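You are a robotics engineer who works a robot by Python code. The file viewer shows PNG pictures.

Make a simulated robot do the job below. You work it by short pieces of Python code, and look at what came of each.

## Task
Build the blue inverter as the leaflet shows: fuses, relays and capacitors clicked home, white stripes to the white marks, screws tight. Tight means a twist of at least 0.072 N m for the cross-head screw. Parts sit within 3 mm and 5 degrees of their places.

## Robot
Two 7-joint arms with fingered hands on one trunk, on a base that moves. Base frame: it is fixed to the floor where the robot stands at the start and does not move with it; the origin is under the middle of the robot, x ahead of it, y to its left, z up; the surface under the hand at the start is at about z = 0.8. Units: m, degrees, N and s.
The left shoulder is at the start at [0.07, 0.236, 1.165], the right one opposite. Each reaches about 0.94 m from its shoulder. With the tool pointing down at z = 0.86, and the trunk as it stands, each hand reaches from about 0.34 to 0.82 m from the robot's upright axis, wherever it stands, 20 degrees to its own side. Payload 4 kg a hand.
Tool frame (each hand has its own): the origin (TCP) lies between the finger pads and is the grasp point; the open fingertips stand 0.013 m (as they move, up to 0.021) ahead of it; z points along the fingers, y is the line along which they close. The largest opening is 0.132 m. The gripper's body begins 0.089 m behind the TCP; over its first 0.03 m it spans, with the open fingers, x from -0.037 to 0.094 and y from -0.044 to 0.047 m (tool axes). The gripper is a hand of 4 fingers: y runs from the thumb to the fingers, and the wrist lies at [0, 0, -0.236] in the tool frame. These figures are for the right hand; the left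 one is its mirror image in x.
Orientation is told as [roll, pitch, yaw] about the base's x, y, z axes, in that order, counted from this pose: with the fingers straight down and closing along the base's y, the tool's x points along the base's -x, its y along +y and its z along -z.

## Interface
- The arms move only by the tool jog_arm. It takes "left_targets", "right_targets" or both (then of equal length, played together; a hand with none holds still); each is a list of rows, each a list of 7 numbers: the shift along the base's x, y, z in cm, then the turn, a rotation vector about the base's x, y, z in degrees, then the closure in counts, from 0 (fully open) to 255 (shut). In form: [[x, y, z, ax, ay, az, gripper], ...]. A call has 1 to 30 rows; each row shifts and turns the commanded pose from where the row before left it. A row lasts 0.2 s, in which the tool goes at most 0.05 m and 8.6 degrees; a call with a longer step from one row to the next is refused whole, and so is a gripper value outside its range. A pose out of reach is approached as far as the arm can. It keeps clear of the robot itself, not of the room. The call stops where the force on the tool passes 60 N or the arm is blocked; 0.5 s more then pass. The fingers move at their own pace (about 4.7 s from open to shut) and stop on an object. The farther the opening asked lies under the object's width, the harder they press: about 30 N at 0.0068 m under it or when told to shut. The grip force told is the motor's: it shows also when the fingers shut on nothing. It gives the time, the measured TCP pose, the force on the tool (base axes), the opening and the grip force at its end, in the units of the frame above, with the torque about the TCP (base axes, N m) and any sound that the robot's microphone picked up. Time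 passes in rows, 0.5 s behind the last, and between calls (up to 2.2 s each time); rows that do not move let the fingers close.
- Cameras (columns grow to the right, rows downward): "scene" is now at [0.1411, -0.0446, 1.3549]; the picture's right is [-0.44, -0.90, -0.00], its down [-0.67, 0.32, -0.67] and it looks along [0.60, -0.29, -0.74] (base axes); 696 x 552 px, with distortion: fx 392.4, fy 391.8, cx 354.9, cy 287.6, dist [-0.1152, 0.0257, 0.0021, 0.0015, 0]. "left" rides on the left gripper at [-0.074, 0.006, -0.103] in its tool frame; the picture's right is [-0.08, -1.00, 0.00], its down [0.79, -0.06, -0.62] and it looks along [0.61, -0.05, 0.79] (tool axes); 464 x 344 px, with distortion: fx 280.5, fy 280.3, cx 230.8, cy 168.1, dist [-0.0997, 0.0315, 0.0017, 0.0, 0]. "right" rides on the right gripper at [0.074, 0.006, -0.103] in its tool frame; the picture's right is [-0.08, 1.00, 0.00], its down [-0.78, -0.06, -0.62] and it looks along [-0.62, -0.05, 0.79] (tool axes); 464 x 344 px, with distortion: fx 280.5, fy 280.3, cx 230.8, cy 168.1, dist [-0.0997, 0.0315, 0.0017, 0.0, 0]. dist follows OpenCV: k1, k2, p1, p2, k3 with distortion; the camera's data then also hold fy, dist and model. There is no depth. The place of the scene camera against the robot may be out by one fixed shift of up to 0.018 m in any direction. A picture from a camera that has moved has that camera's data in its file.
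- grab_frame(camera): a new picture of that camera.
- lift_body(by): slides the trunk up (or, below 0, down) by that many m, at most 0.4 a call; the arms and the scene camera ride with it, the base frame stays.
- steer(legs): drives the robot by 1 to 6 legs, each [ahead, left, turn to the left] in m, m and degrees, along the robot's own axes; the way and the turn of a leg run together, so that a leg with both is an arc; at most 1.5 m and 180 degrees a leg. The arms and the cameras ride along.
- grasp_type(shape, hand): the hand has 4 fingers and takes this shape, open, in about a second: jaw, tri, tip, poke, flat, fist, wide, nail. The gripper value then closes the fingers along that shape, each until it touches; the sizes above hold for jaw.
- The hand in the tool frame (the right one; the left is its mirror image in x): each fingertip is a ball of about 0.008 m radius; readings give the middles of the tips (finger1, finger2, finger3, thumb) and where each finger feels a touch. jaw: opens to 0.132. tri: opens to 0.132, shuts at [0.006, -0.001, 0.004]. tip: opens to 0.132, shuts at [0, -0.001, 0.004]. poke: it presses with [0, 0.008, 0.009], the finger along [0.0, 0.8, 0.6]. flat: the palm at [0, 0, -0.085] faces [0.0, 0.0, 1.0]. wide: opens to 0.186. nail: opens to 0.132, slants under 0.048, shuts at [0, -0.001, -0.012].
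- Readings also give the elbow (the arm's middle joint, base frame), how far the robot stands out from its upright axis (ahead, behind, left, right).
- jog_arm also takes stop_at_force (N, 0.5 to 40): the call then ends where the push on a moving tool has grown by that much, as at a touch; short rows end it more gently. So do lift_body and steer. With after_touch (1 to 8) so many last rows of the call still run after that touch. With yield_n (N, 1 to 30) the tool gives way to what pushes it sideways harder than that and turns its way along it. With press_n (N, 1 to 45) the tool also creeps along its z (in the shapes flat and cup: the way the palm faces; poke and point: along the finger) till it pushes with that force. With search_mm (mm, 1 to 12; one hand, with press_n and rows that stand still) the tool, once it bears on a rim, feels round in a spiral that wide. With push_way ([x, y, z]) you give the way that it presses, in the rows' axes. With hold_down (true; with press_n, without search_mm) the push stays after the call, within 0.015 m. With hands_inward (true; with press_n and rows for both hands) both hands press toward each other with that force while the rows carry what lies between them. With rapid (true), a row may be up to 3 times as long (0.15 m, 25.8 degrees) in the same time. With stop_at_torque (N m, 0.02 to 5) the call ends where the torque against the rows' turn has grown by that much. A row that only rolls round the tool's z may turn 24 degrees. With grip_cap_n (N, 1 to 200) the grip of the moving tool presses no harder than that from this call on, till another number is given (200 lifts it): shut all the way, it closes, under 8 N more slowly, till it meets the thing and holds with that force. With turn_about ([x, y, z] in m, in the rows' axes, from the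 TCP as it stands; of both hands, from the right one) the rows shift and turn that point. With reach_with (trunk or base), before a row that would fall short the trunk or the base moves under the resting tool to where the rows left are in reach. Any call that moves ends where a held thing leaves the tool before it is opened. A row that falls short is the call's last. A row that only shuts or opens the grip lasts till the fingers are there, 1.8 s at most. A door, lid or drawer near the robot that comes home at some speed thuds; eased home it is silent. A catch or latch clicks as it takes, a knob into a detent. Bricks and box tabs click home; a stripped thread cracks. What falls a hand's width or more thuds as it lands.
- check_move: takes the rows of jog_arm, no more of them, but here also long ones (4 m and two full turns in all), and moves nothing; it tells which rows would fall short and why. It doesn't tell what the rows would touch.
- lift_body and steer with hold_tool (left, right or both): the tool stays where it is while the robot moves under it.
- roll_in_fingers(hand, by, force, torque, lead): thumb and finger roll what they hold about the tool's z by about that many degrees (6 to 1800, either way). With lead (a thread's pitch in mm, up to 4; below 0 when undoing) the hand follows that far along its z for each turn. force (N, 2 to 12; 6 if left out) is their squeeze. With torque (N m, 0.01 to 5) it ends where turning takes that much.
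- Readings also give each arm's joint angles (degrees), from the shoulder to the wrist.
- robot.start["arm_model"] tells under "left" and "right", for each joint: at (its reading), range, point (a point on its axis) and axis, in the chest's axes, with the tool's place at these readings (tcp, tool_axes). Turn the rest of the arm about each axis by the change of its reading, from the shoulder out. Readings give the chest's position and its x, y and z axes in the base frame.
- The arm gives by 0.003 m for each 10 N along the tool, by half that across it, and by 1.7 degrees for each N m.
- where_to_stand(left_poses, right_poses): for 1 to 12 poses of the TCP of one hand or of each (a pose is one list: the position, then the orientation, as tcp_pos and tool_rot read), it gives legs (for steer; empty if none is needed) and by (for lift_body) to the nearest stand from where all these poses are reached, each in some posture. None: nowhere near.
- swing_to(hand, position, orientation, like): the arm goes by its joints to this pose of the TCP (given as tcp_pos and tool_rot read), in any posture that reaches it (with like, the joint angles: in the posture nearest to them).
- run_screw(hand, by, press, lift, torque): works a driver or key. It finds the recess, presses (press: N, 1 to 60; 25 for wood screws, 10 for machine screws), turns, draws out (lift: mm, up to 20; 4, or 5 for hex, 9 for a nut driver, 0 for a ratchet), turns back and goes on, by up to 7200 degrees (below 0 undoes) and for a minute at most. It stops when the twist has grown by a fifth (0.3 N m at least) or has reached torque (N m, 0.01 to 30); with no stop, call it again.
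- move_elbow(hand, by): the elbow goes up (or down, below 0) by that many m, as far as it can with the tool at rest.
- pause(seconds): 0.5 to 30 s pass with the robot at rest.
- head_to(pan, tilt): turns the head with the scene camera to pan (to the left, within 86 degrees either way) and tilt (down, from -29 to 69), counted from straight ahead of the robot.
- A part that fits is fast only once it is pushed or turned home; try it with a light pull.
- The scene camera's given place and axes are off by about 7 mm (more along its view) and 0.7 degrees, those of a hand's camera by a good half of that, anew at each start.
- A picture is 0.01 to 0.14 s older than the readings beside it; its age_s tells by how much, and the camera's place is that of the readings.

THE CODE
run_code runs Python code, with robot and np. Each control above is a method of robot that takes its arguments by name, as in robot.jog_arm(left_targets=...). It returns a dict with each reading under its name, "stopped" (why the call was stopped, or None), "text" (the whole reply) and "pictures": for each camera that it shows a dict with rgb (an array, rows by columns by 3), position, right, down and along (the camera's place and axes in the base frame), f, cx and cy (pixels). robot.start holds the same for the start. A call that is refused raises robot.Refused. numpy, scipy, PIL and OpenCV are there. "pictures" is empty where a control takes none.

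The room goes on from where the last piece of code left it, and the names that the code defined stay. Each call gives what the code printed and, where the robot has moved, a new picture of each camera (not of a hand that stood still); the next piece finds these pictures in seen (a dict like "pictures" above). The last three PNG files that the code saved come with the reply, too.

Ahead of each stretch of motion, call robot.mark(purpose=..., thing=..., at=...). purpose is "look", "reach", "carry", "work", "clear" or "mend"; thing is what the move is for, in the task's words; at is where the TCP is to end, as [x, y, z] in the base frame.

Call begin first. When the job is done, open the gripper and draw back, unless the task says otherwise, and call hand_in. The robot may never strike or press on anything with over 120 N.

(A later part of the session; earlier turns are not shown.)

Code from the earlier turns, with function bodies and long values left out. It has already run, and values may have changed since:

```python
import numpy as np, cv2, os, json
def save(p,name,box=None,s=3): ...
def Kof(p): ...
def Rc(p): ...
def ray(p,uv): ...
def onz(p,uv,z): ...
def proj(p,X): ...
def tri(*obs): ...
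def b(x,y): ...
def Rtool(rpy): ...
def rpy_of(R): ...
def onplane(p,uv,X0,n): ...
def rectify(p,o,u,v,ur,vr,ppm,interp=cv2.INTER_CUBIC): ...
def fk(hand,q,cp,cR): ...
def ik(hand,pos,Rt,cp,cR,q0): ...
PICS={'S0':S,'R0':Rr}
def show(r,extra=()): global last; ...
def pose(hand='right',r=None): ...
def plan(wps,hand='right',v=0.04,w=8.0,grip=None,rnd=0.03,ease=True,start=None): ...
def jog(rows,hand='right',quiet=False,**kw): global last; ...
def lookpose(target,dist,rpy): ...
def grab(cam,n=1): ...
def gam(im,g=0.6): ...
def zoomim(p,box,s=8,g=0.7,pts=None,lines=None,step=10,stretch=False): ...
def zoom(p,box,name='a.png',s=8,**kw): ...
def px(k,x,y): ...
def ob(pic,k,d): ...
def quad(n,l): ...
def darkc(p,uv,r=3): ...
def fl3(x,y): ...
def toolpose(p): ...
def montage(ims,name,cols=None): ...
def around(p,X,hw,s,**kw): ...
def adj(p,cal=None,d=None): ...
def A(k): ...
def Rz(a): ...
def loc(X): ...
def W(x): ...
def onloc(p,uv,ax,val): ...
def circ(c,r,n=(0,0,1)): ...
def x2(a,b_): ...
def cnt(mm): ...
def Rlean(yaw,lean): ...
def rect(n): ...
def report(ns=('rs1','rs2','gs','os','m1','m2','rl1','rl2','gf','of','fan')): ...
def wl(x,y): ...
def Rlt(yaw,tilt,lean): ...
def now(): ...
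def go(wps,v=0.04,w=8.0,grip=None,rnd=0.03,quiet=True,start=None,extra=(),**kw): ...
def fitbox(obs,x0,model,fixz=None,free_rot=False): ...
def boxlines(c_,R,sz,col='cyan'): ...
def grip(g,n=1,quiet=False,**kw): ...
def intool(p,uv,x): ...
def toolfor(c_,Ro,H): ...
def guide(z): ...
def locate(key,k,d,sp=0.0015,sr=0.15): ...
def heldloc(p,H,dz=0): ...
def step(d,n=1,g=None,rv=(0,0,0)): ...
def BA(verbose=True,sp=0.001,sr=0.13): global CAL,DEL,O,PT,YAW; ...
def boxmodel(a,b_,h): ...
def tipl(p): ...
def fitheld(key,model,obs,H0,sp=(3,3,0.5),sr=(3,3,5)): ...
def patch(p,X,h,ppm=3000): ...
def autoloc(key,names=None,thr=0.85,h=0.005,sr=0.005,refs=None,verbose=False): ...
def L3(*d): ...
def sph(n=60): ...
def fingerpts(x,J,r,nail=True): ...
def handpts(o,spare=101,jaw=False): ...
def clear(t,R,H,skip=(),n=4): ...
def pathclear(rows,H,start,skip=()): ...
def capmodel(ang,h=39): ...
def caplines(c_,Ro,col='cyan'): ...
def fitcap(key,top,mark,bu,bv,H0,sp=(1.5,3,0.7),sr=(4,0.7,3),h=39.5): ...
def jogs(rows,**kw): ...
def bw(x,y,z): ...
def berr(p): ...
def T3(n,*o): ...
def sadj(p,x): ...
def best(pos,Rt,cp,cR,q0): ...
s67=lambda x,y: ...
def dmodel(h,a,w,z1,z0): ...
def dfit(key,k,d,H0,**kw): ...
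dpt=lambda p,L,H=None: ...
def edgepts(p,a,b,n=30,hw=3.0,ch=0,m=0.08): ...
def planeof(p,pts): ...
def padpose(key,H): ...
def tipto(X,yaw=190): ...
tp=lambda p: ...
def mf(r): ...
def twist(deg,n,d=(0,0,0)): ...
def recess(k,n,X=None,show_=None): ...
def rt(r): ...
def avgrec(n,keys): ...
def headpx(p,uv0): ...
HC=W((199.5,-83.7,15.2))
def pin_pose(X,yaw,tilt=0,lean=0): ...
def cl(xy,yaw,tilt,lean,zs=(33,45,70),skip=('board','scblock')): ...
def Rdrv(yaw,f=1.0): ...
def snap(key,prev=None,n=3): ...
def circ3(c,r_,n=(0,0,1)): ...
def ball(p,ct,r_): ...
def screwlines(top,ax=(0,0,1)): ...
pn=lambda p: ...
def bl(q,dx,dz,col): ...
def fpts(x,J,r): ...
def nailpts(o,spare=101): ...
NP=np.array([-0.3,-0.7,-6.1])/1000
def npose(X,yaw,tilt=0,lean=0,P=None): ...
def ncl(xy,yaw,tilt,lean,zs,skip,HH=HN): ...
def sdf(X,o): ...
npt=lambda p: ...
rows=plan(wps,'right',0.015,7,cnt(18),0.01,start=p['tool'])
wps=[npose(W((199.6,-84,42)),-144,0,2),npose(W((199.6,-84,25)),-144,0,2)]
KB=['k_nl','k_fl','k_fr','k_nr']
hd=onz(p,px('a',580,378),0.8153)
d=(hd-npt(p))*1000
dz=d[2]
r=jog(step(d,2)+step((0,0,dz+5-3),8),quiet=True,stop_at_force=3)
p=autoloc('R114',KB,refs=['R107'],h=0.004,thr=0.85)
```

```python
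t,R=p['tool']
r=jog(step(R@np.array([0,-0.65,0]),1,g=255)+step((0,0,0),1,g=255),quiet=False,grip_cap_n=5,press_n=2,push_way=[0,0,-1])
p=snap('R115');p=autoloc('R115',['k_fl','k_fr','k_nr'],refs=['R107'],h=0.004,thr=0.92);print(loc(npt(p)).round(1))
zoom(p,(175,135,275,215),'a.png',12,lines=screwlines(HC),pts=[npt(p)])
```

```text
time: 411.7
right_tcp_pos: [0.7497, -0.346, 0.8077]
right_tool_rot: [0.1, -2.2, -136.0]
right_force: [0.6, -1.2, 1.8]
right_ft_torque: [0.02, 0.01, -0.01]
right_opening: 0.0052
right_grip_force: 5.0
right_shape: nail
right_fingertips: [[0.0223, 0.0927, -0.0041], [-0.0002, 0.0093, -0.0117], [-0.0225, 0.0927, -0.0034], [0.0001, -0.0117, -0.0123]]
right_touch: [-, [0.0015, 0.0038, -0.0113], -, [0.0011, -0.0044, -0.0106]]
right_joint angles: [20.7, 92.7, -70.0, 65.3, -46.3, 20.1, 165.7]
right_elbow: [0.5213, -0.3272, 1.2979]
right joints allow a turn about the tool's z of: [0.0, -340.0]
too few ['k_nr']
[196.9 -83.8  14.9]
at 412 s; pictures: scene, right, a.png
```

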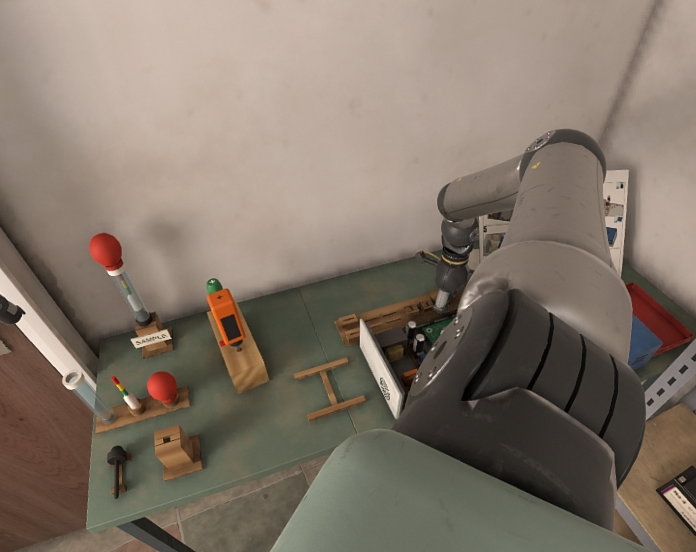

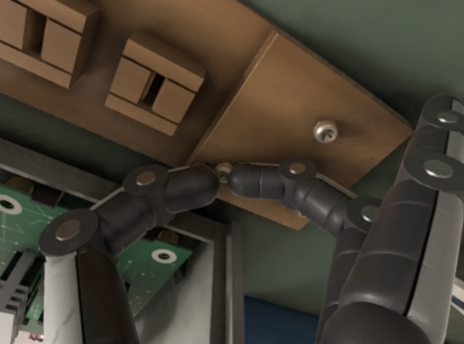

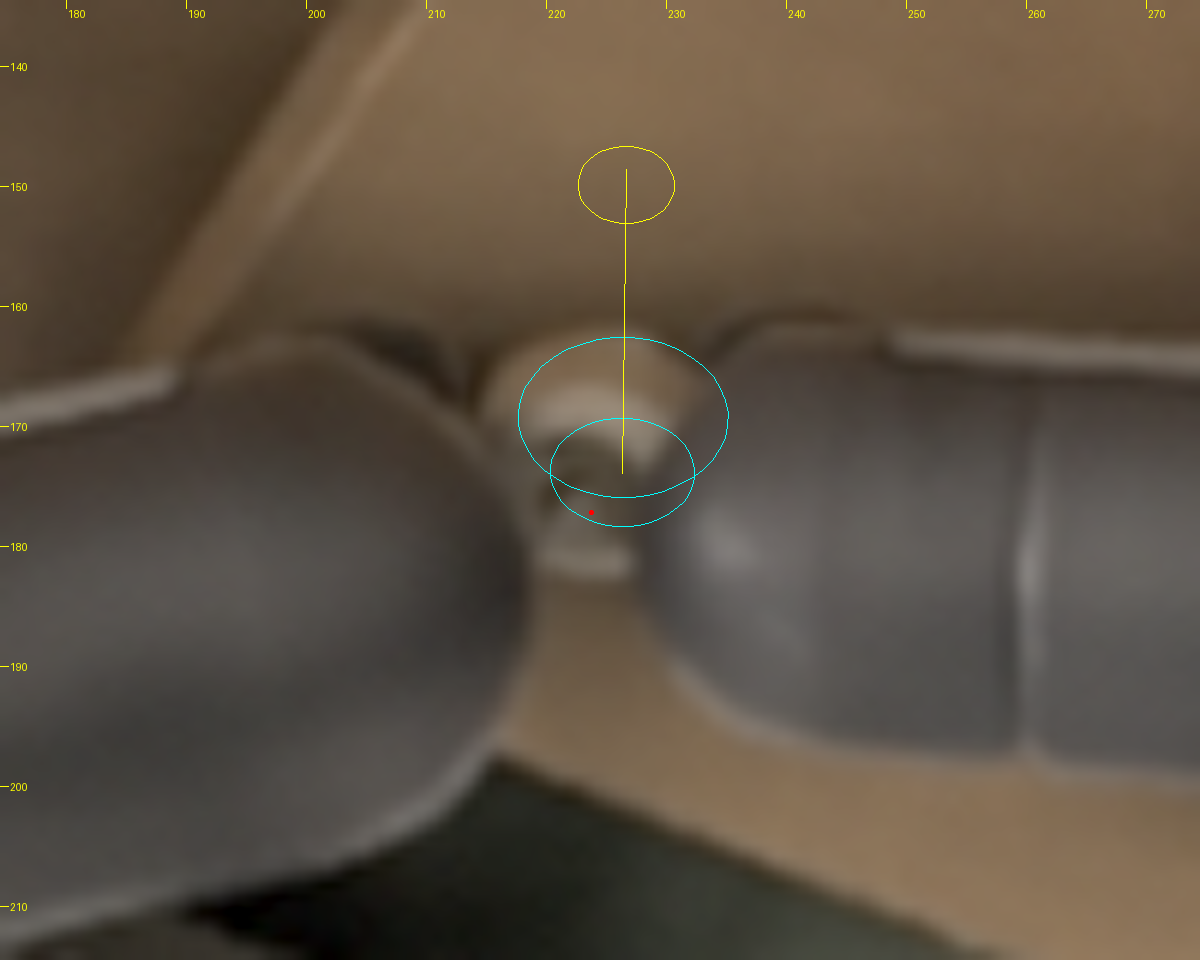

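```python
robot.mark(purpose='carry',thing='first cross-head screw',at=[float(x) for x in npose(W((136.7,0,35)),-107,0,2)[0]])
r=jog(step((0,0,2),1)+step((0,0,6),2),quiet=True);print(r.get('right_touch'),r['right_fingertips'],r['right_grip_force'])
p=snap('R116');zoom(p,(175,135,275,215),'a.png',8,pts=[npt(p)])
if r['right_opening']>0.0045:
    r=jog(step((0,0,18),3),quiet=True);print(r.get('right_touch'),r['right_fingertips'],r['right_grip_force'])
    p=snap('R117');zoom(p,(185,125,265,200),'b.png',14,pts=[npt(p)])
```

```text
t 412.6 [0.7506, -0.3474, 0.8163] [0.1, -2.2, -136.0] F [-1.0, -1.0, 0.0] open 0.004 None
[None, [0.0032, 0.0028, -0.0072], None, [0.002, -0.0061, -0.0078]] [[0.0223, 0.0927, -0.0041], [0.0004, 0.0082, -0.011], [-0.0232, 0.0899, -0.0018], [0.0001, -0.0117, -0.0123]] 2.8
at 413 s; pictures: scene, right, a.png
```

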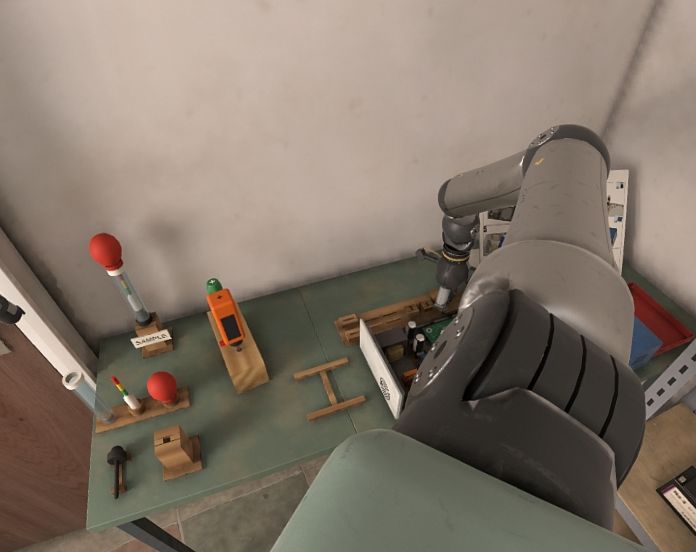

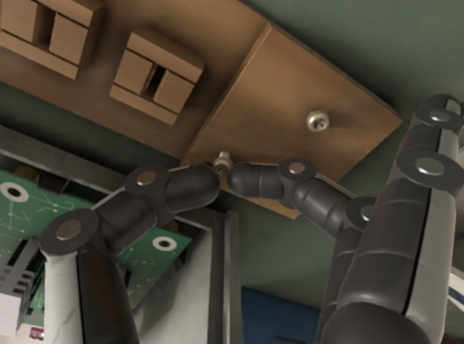

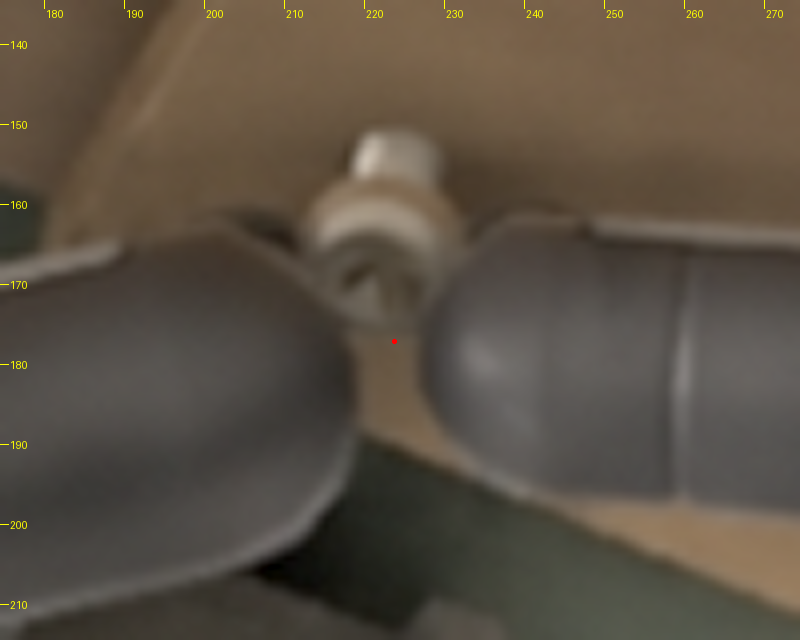

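```python
robot.mark(purpose='mend',thing='first cross-head screw',at=[float(x) for x in npose(HC,-144,0,2)[0]])
t,R=now()
r=jog(step(R@np.array([1.5,0.8,0])+[0,0,-4.5],2),quiet=True);print(r.get('right_touch'),r['right_grip_force'])
r=grip(cnt(16),quiet=True)
p=snap('R117');zoom(p,(150,10,420,230),'a.png',5,pts=[PT[k] for k in KB],lines=screwlines(HC));zoom(p,(185,135,265,205),'b.png',14,pts=[npt(p)])
```

```text
t 413.5 [0.7524, -0.3484, 0.8128] [0.1, -2.2, -136.1] F [-1.1, -0.2, 2.1] open 0.0045 None
[None, [0.0019, 0.0026, -0.0055], None, [0.0017, -0.0056, -0.0052]] 3.4
t 415.2 [0.7516, -0.3476, 0.8122] [0.1, -2.2, -136.0] F [0.1, -0.8, 0.3] open 0.0148 None
at 415 s; pictures: scene, right, a.png, b.png
```

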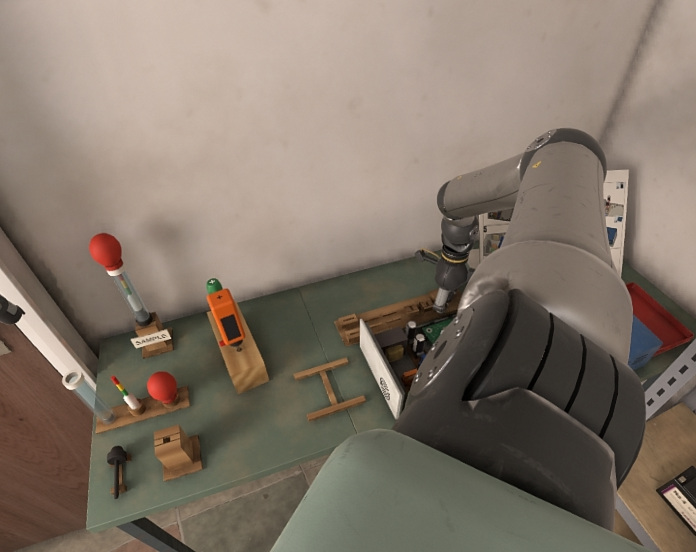

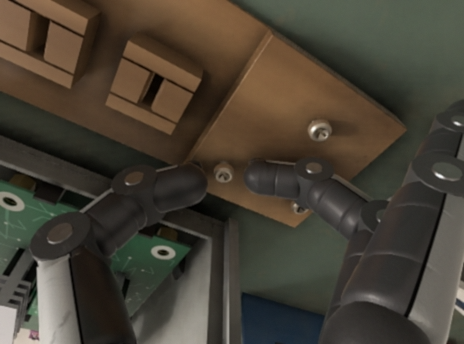

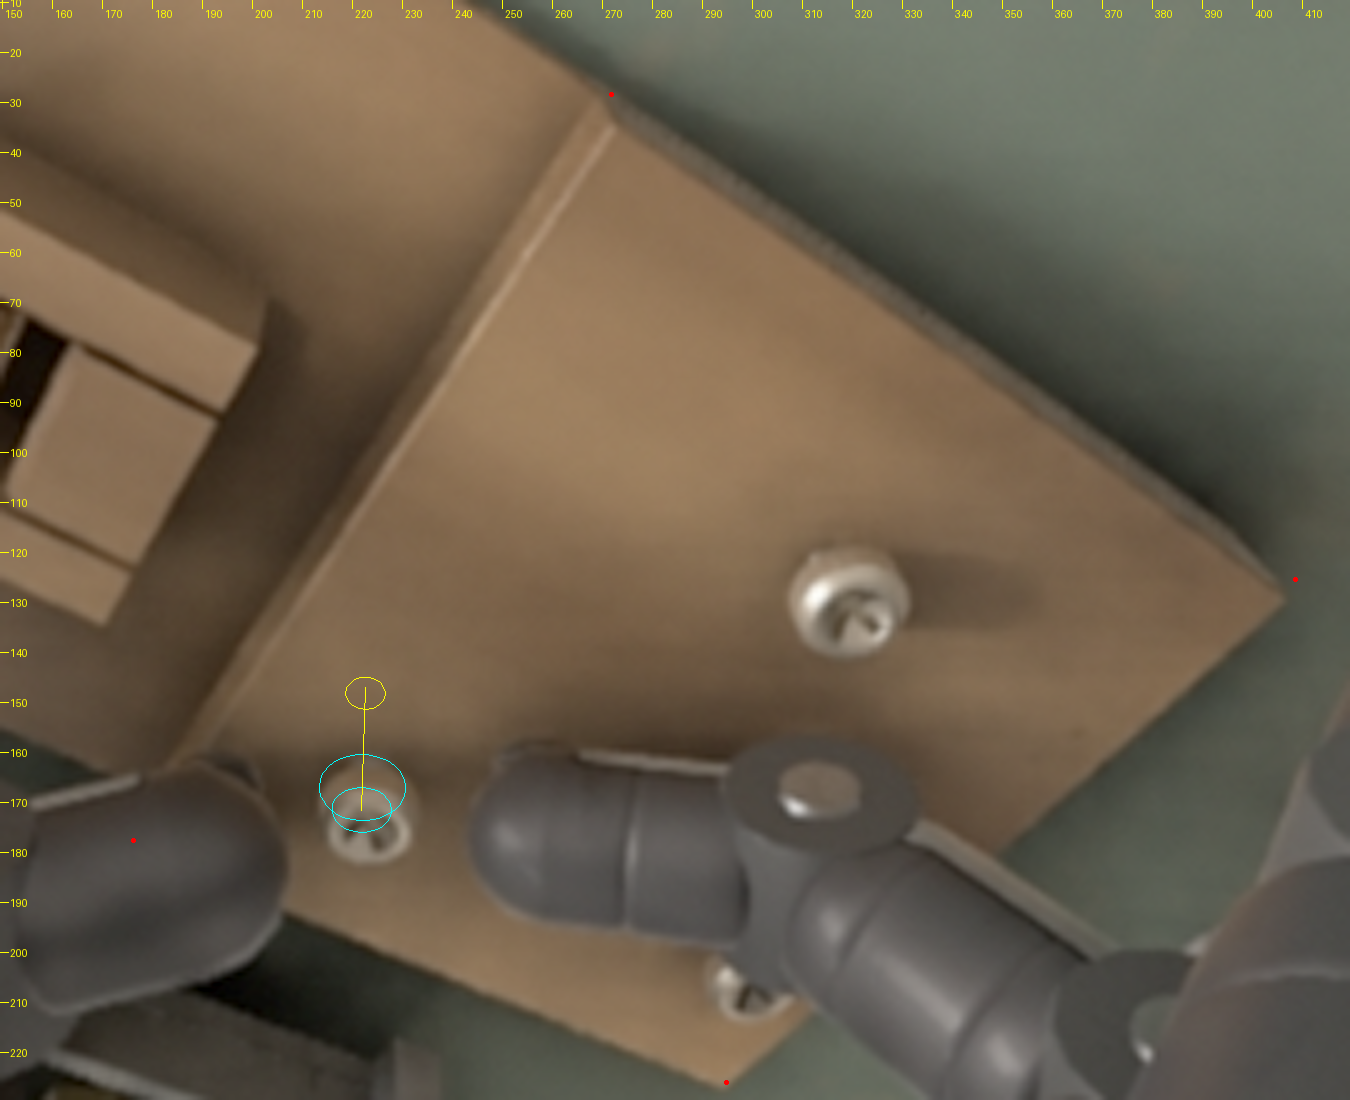

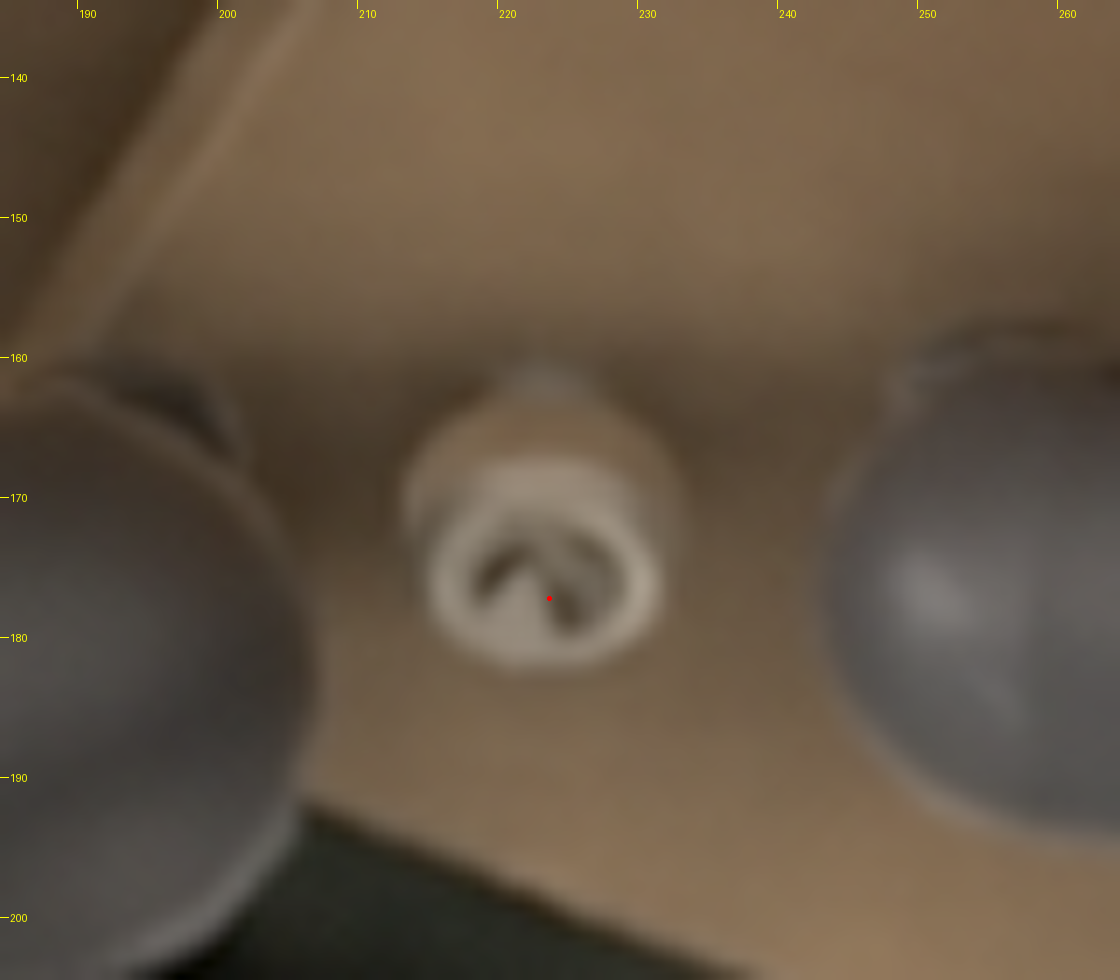

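```python
p=locate('R117','a',dict(k_fl=(617,127),k_fr=(1285,600),k_nr=(724,1088)))
t,R=p['tool'];hd=onz(p,px('b',547,590),0.8153);print(loc(hd).round(1),'in tool',(R.T@(hd-t)*1000).round(1),'tcp',loc(t).round(1))
for k in('R114','R115','R116'):
    q=autoloc(k,['k_fl','k_fr','k_nr'],refs=['R117'],h=0.004,thr=0.9);t,R=q['tool'];print(k,'tcp',loc(t).round(1),'HC in tool',(R.T@(HC-t)*1000).round(1))
q=A('R115');t,R=q['tool'];h_=onz(q,(223.3,176.3),0.8153);print(loc(h_).round(1),(R.T@(h_-t)*1000).round(1))
def screwlines(top,ax=(0,0,1)):
    ax=np.array(ax,float);ax/=np.linalg.norm(ax);f=lambda d:top-ax*d/1000
    return [(circ3(f(0),2.8,ax),'cyan'),(circ3(f(4),4.5,ax),'cyan'),(circ3(f(6.9),2.4,ax),'lime'),(circ3(f(17),2.4,ax),'yellow'),(np.array([f(0),f(18)]),'yellow')]
zoom(p,(185,135,265,205),'b.png',14,lines=screwlines(hd))
zoom(A('R116'),(185,135,265,205),'c.png',14)
```

```text
locate [1.5 1.9 1. ] [-0.01  0.05  0.17] res [-0.1  0.1  0.1  0.2  0.1 -0.3]
[198.3 -84.7  15.3] in tool [-2.4 -1.1 -3.1] tcp [200.8 -84.2  12.1]
autoloc 3 [0.2 0.6 0.5] [-0.01  0.01  0.11] res [0.1 0.1 0.1]
R114 tcp [199.9 -84.6   9.4] HC in tool [-0.  -1.  -5.8]
autoloc 2 [1.4 0.9 0. ] [-0.01  0.01  0.03] res [0.  0.1]
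R115 tcp [198.9 -83.7   8.8] HC in tool [ 0.2  0.4 -6.4]
autoloc 3 [1.7 0.3 0.3] [ 0.02 -0.04  0.15] res [0.3 0.5 0.2]
R116 tcp [199.6 -84.7  17.4] HC in tool [ 0.6 -0.9  2.1]
[199.1 -82.5  15.3] [ 0.6 -0.8 -6.5]
at 415 s; pictures: b.png, c.png
```

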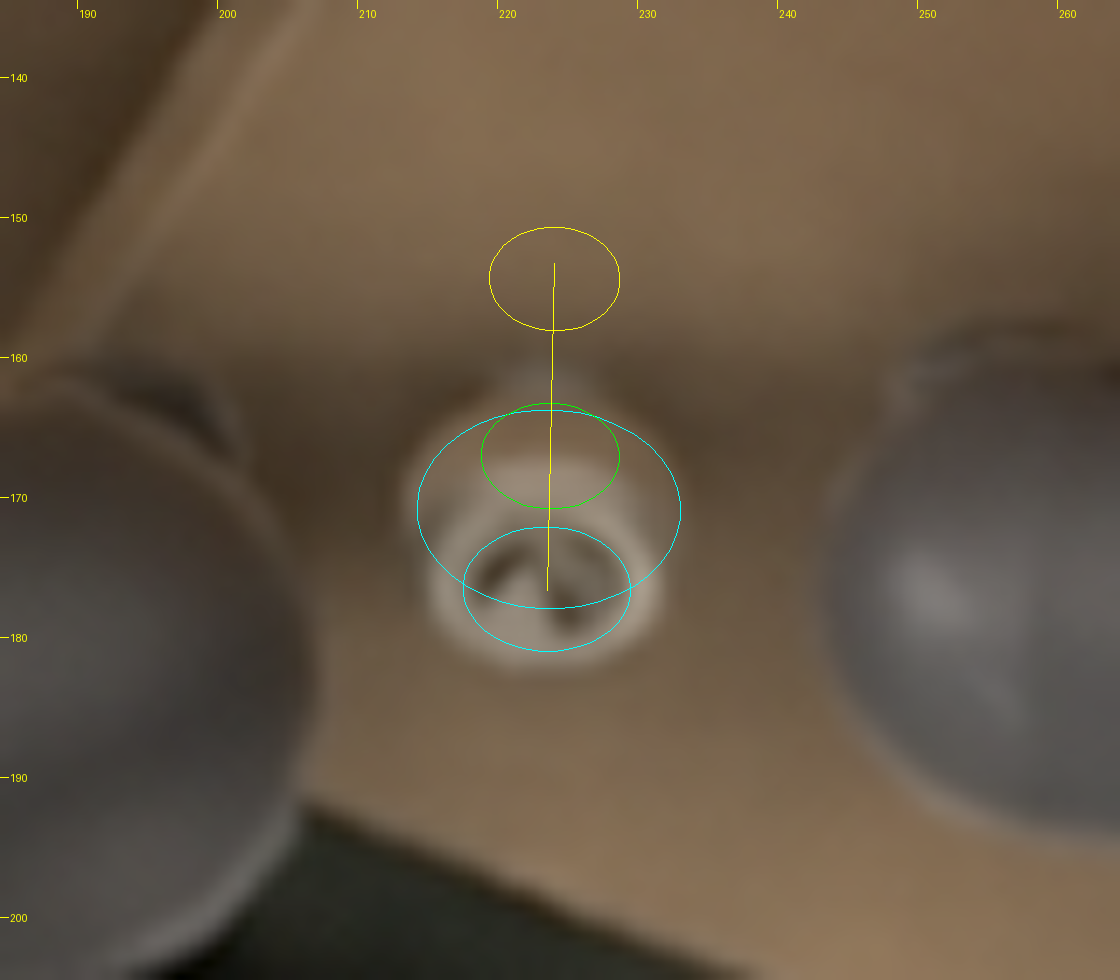

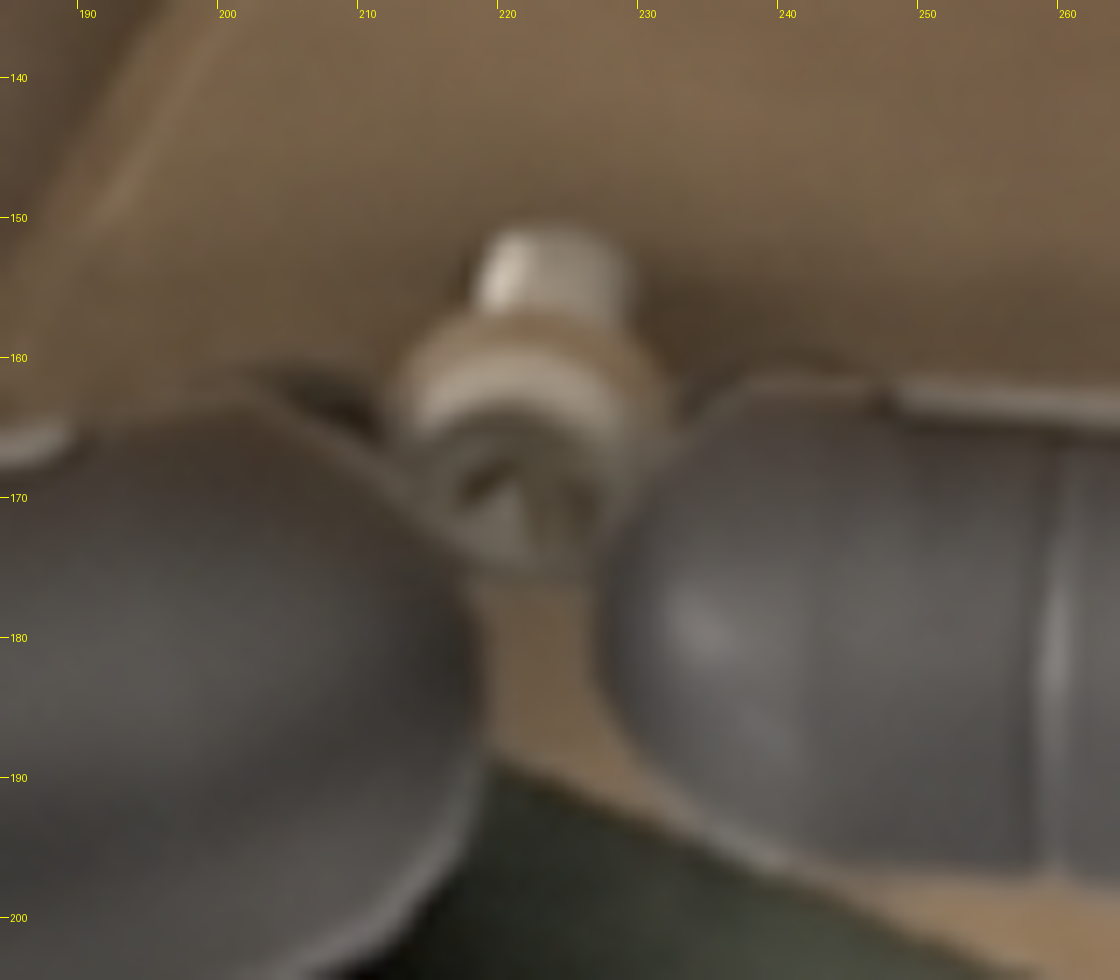

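```python
NP=np.array([-1.4,-0.7,-6.1])/1000
t,R=p['tool'];d=(hd-npt(p))*1000;print(d)
r=jog(step(d,3)+step((0,0,0),2),quiet=True);print(r['right_mean force'],r.get('right_touch'))
def look(key,prev,refs=('R117',),names=('k_fl','k_fr','k_nr')):
    q=snap(key,prev);q=autoloc(key,list(names),refs=list(refs),h=0.004,thr=0.9);t,R=q['tool'];print(key,'tcp',loc(t).round(1),'HC in tool',(R.T@(HC-t)*1000).round(1));return q
p=look('R118','R117');zoom(p,(185,135,265,205),'a.png',10,lines=screwlines(npt(p)))
```

```text
[-1.0555 -0.5267 -2.9335]
t 416.3 [0.7517, -0.347, 0.8088] [0.1, -2.1, -136.1] F [-1.3, 1.1, 2.1] open 0.0155 None
[0.01, 0.73, 1.44] [None, [0.0032, 0.0133, -0.0035], None, [0.0025, -0.0138, -0.0026]]
autoloc 3 [0.3 0.5 1.2] [-0.    0.03  0.08] res [0.1 0.3 0.2]
R118 tcp [199.9 -84.3   9.8] HC in tool [-0.2 -0.7 -5.4]
at 416 s; pictures: scene, a.png
```

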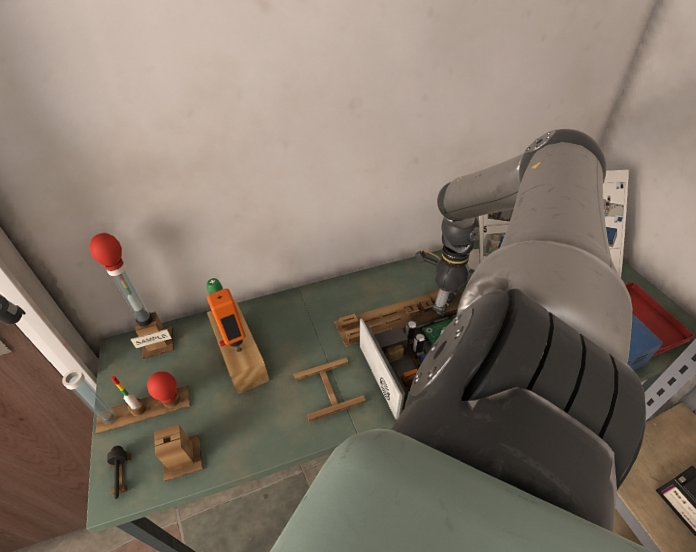

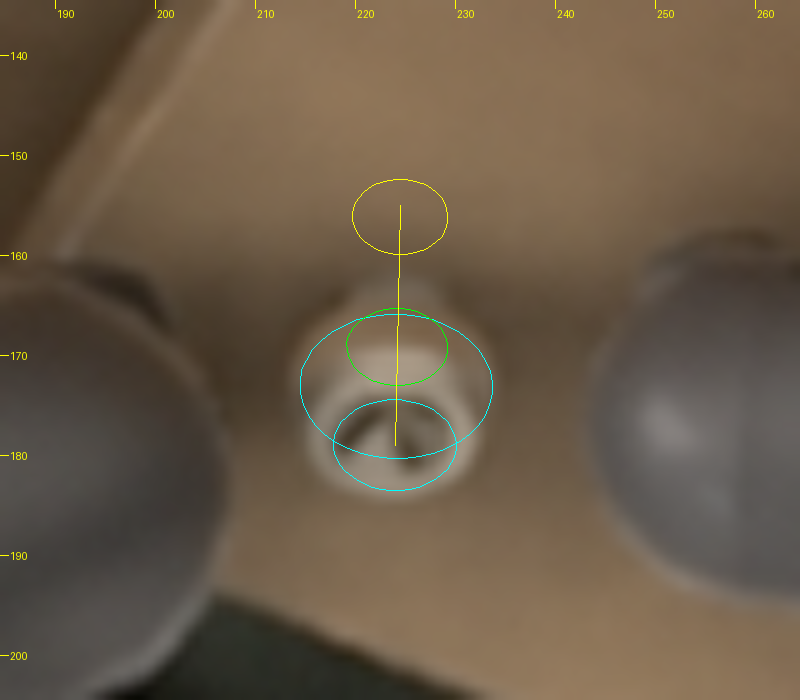

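```python
def tc(r): print('  touch',[None if x is None else np.round(np.array(x)*1000,1).tolist() for x in (r.get('right_touch') or [])],'tips',np.round(np.array(r['right_fingertips'])*1000,1)[:,1:].tolist(),'grip',r['right_grip_force'],'meanF',r.get('right_mean force'))
r=grip(255,n=2,quiet=True,grip_cap_n=7.5);tc(r)
p=look('R119','R118')
r=jog(step((0,0,3),6)+step((0,0,0),2),quiet=True);tc(r)
p=look('R120','R119')
montage([zoomim(A(k),(195,140,255,200),13,lines=screwlines(npt(A(k)))[:1]) for k in('R119','R120')],'a.png')
```

```text
t 417.8 [0.7495, -0.3474, 0.8093] [0.1, -2.1, -136.2] F [-0.4, -0.4, 0.4] open 0.0054 None
  touch [None, [1.9, 2.3, -9.9], None, [2.2, -4.8, -10.4]] tips [[90.2, -2.5], [9.0, -12.0], [89.3, -2.2], [-12.4, -13.8]] grip 3.3 meanF [-0.13, 0.04, 1.26]
autoloc 2 [ 0.6  0.8 -0.7] [-0.    0.01  0.1 ] res [0.1 0.2]
R119 tcp [199.1 -84.4   9.6] HC in tool [ 0.5 -0.3 -5.6]
t 419.6 [0.7494, -0.3475, 0.8112] [0.1, -2.1, -136.1] F [-1.5, -0.2, 0.1] open 0.0038 None
  touch [None, [3.1, 3.0, -5.7], None, [2.2, -6.1, -7.3]] tips [[92.1, -3.9], [9.2, -10.7], [89.1, -3.9], [-12.0, -13.6]] grip 3.2 meanF [-1.59, -0.6, 0.58]
autoloc 2 [0.8 1.3 0.1] [-0.01  0.01  0.06] res [0.1 0.1]
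R120 tcp [199.6 -84.1  11.9] HC in tool [ 0.  -0.4 -3.3]
at 420 s; pictures: scene, right, a.png
```

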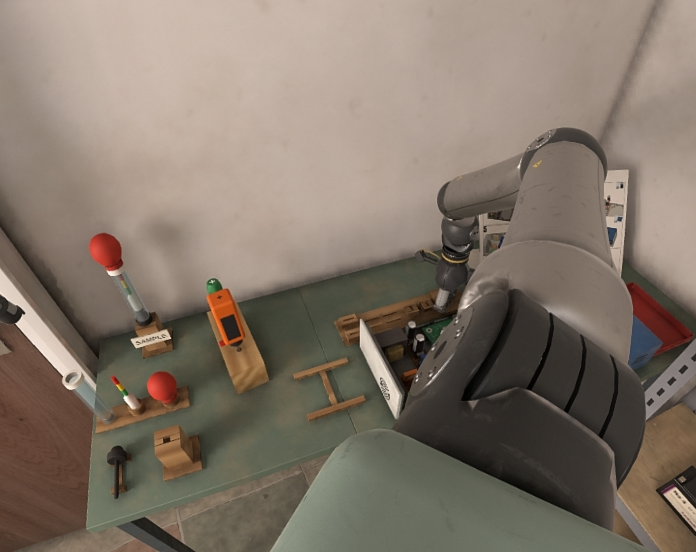

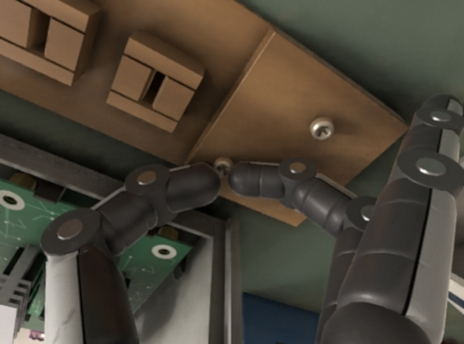

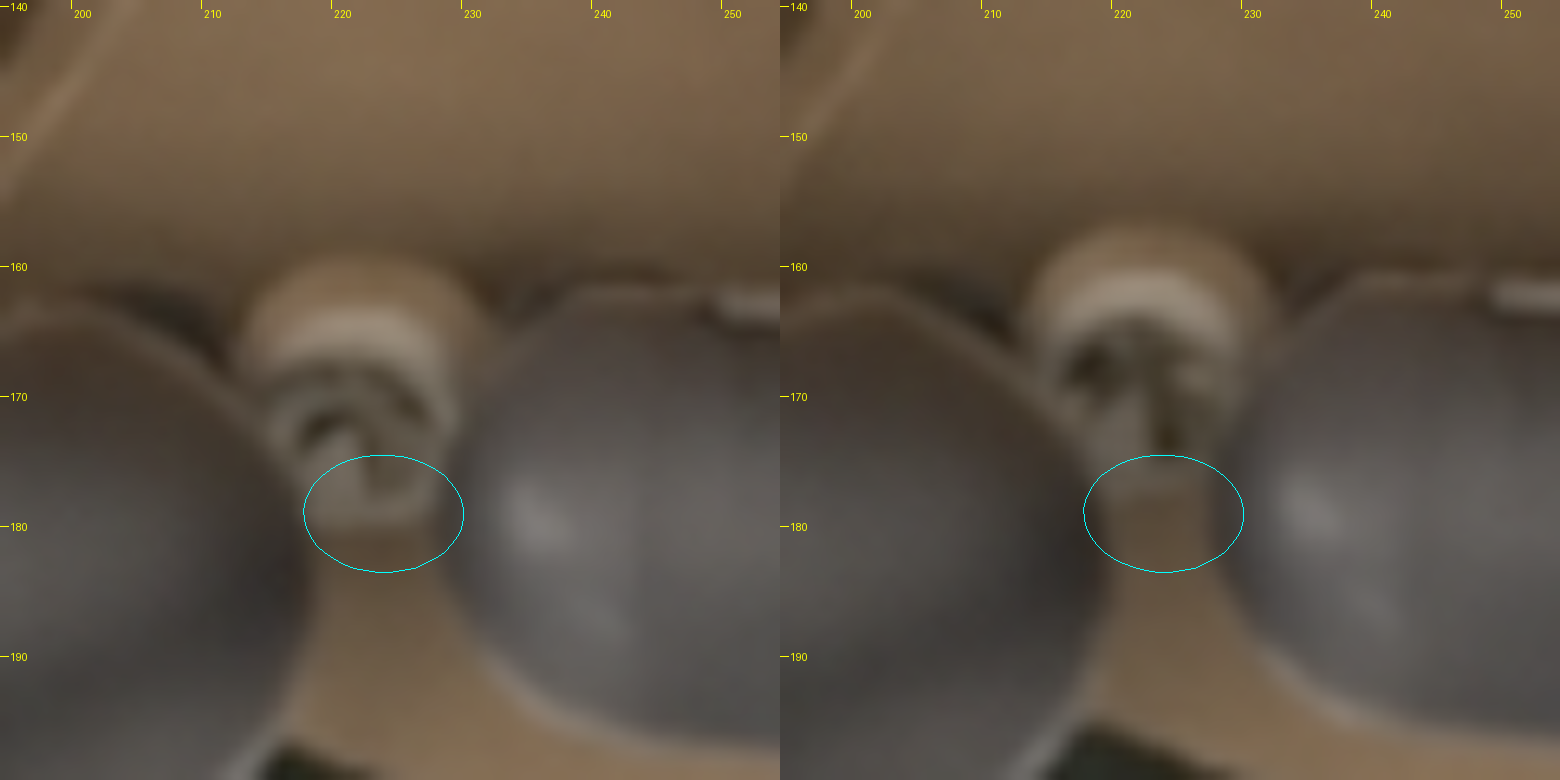

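```python
r=grip(cnt(14),quiet=True);tc(r)
p=look('R121','R120');zoom(p,(185,135,265,205),'b.png',14,lines=screwlines(HC))
```

```text
t 421.1 [0.7508, -0.3474, 0.8122] [0.1, -2.1, -136.2] F [0.4, 0.4, -0.5] open 0.0138 None
  touch [] tips [[101.0, -11.2], [14.2, -10.8], [101.0, -11.0], [-17.7, -14.1]] grip 0.1 meanF [-0.53, 0.06, 0.01]
autoloc 3 [0.4 0.1 0.4] [-0.02  0.    0.06] res [0.1 0.1 0.2]
R121 tcp [199.8 -84.4  12.8] HC in tool [ 0.1 -0.8 -2.4]
at 421 s; pictures: scene, right, b.png
```

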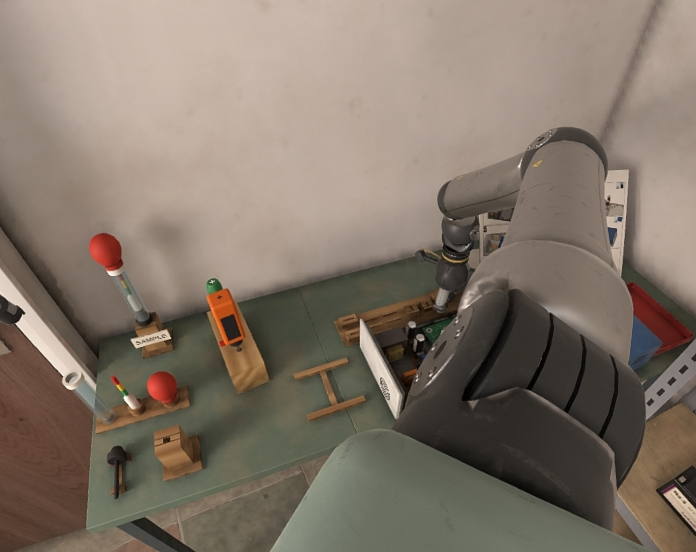

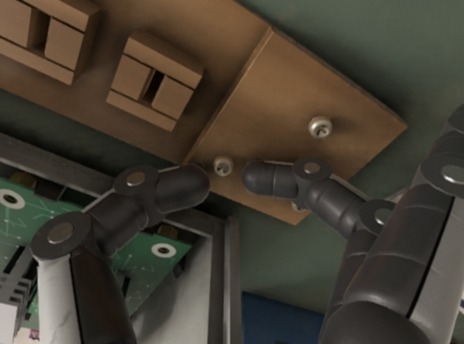

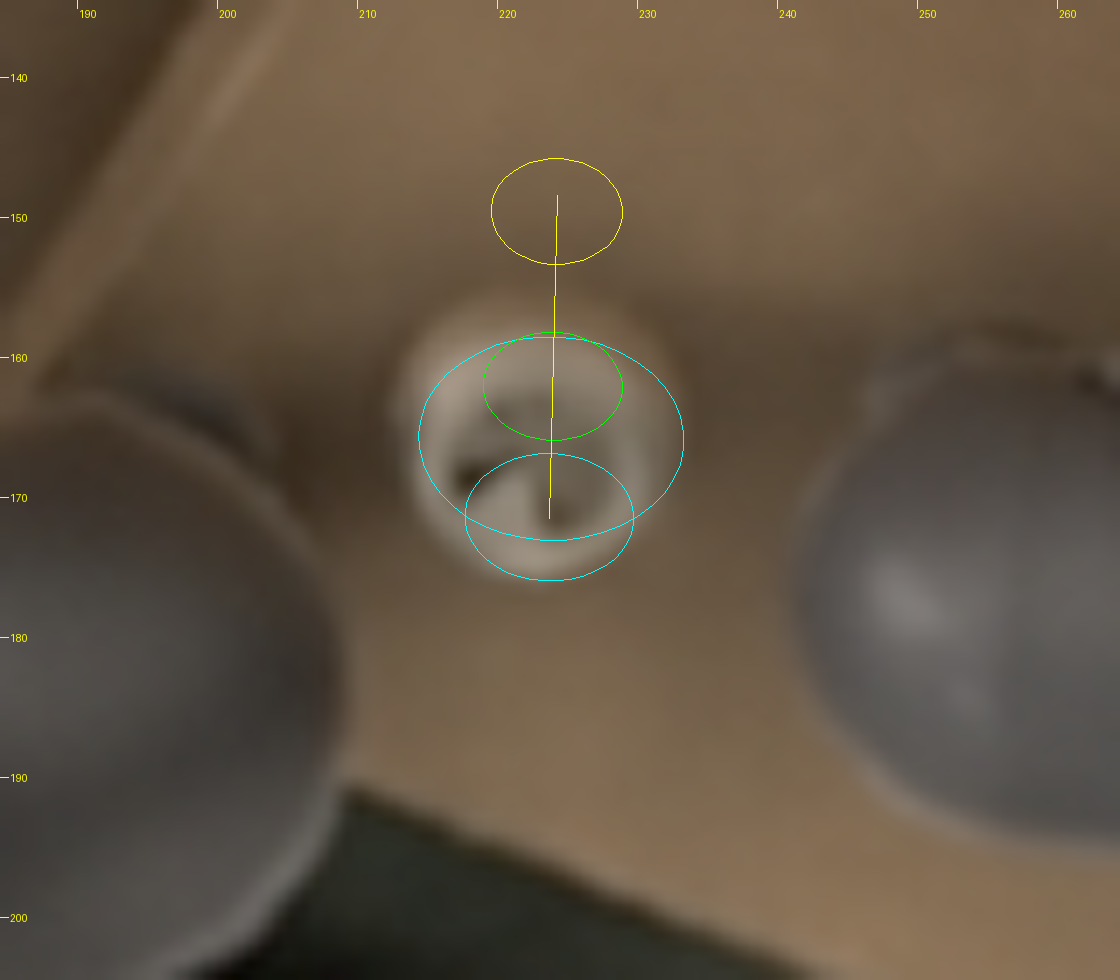

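```python
t,R=p['tool']
d=R@np.array([2.8,-0.1,0]);d[2]=1.5
r=jog(step(d,2)+step((0,0,0),1),quiet=True)
p=look('R122','R121')
r=grip(255,n=2,quiet=True,grip_cap_n=5);tc(r)
p=look('R123','R122')
montage([zoomim(A(k),(195,140,255,200),13,lines=screwlines(HC)[:1]) for k in('R122','R123')],'a.png')
```

```text
t 421.9 [0.7531, -0.3453, 0.8138] [0.1, -2.1, -136.1] F [1.1, 1.1, -0.2] open 0.014 None
autoloc 3 [ 1.6  1.4 -0.7] [ 0.02 -0.02  0.07] res [0.1 0.2 0.1]
R122 tcp [201.7 -82.2  13.8] HC in tool [-2.7 -0.1 -1.3]
t 423.4 [0.753, -0.3458, 0.814] [0.1, -2.1, -136.2] F [1.1, -1.8, 0.3] open 0.003 None
  touch [None, [0.0, 2.4, -4.0], None, [1.0, -6.1, -4.0]] tips [[89.3, -0.7], [8.8, -11.5], [91.8, -3.5], [-11.9, -13.6]] grip 5.2 meanF [0.36, -0.58, 0.46]
autoloc 2 [ 1.6  1.3 -0.8] [0.   0.   0.03] res [0.  0.1]
R123 tcp [201.6 -82.8  13.9] HC in tool [-2.3 -0.5 -1.2]
at 423 s; pictures: scene, right, a.png
```

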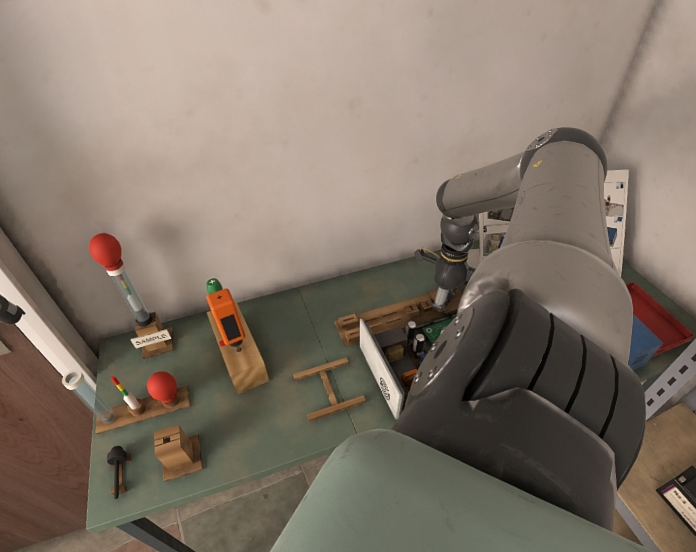

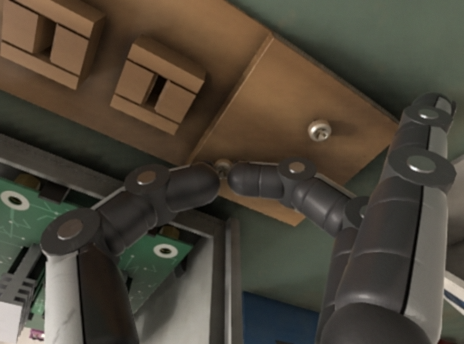

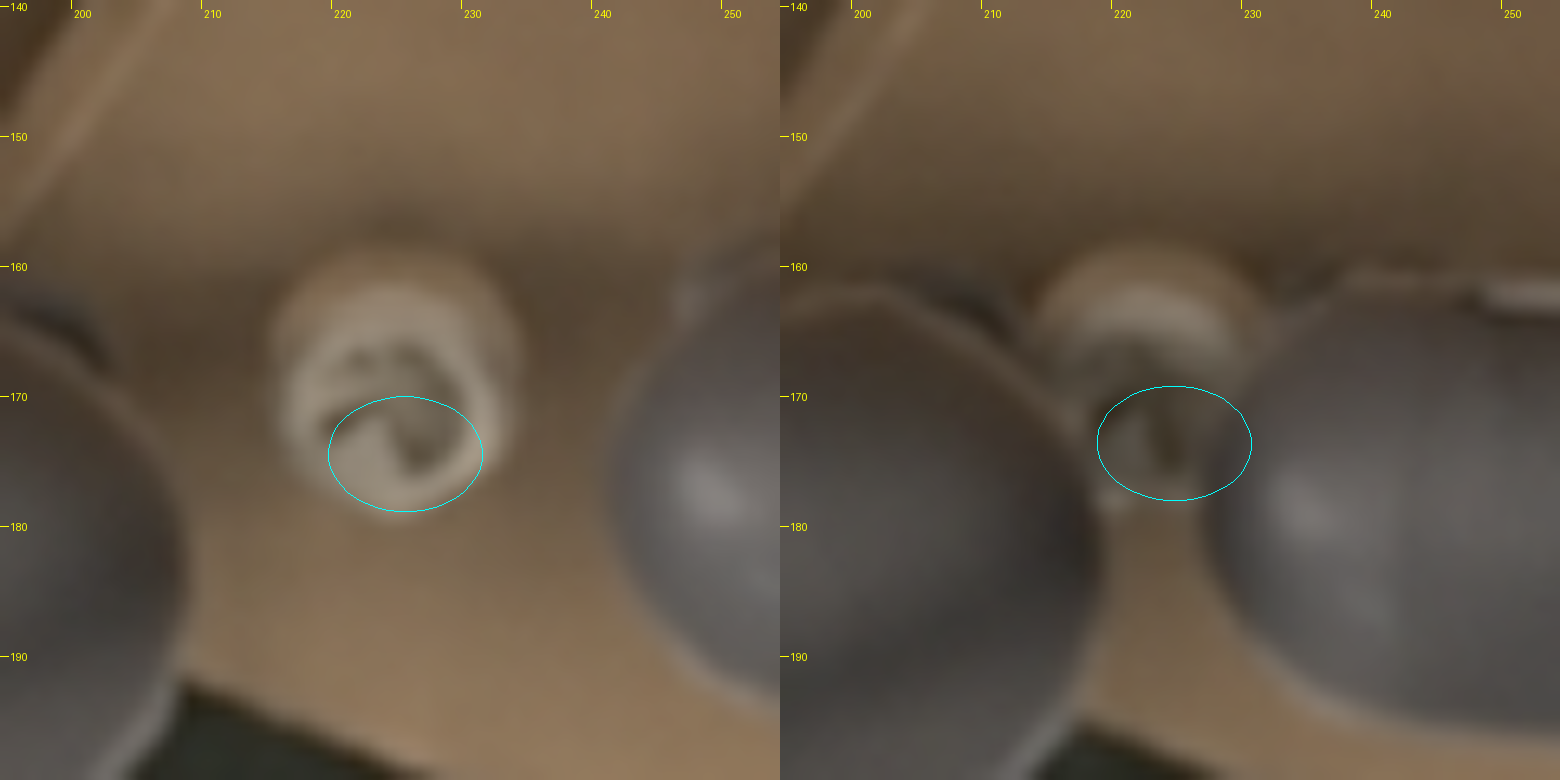

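```python
robot.mark(purpose='carry',thing='first cross-head screw',at=[float(x) for x in npose(W((136.7,0,38)),-107,0,2)[0]])
d=R@np.array([-1.2,0.8,0]);d[2]=2
r=jog(step(d,2)+step((0,0,6),3)+step((0,0,0),2),quiet=True);tc(r)
p=look('R124','R123')
montage([zoomim(A(k),(195,135,255,195),13,lines=screwlines(HC)[:1]) for k in('R123','R124')],'a.png')
```

```text
t 425.0 [0.7523, -0.348, 0.8227] [0.1, -2.1, -136.1] F [0.3, 1.1, -0.4] open 0.0026 None
  touch [None, [-0.4, 3.5, -4.8], None, [-0.8, -5.9, -4.0]] tips [[86.8, -0.3], [8.0, -11.6], [87.4, 0.1], [-12.1, -12.0]] grip 4.7 meanF [0.24, 0.25, -0.11]
autoloc 2 [0.1 0.4 0.2] [-0.01  0.01  0.08] res [0.1 0.2]
R124 tcp [201.7 -84.6  22. ] HC in tool [-1.  -2.   6.9]
at 425 s; pictures: scene, right, a.png
```

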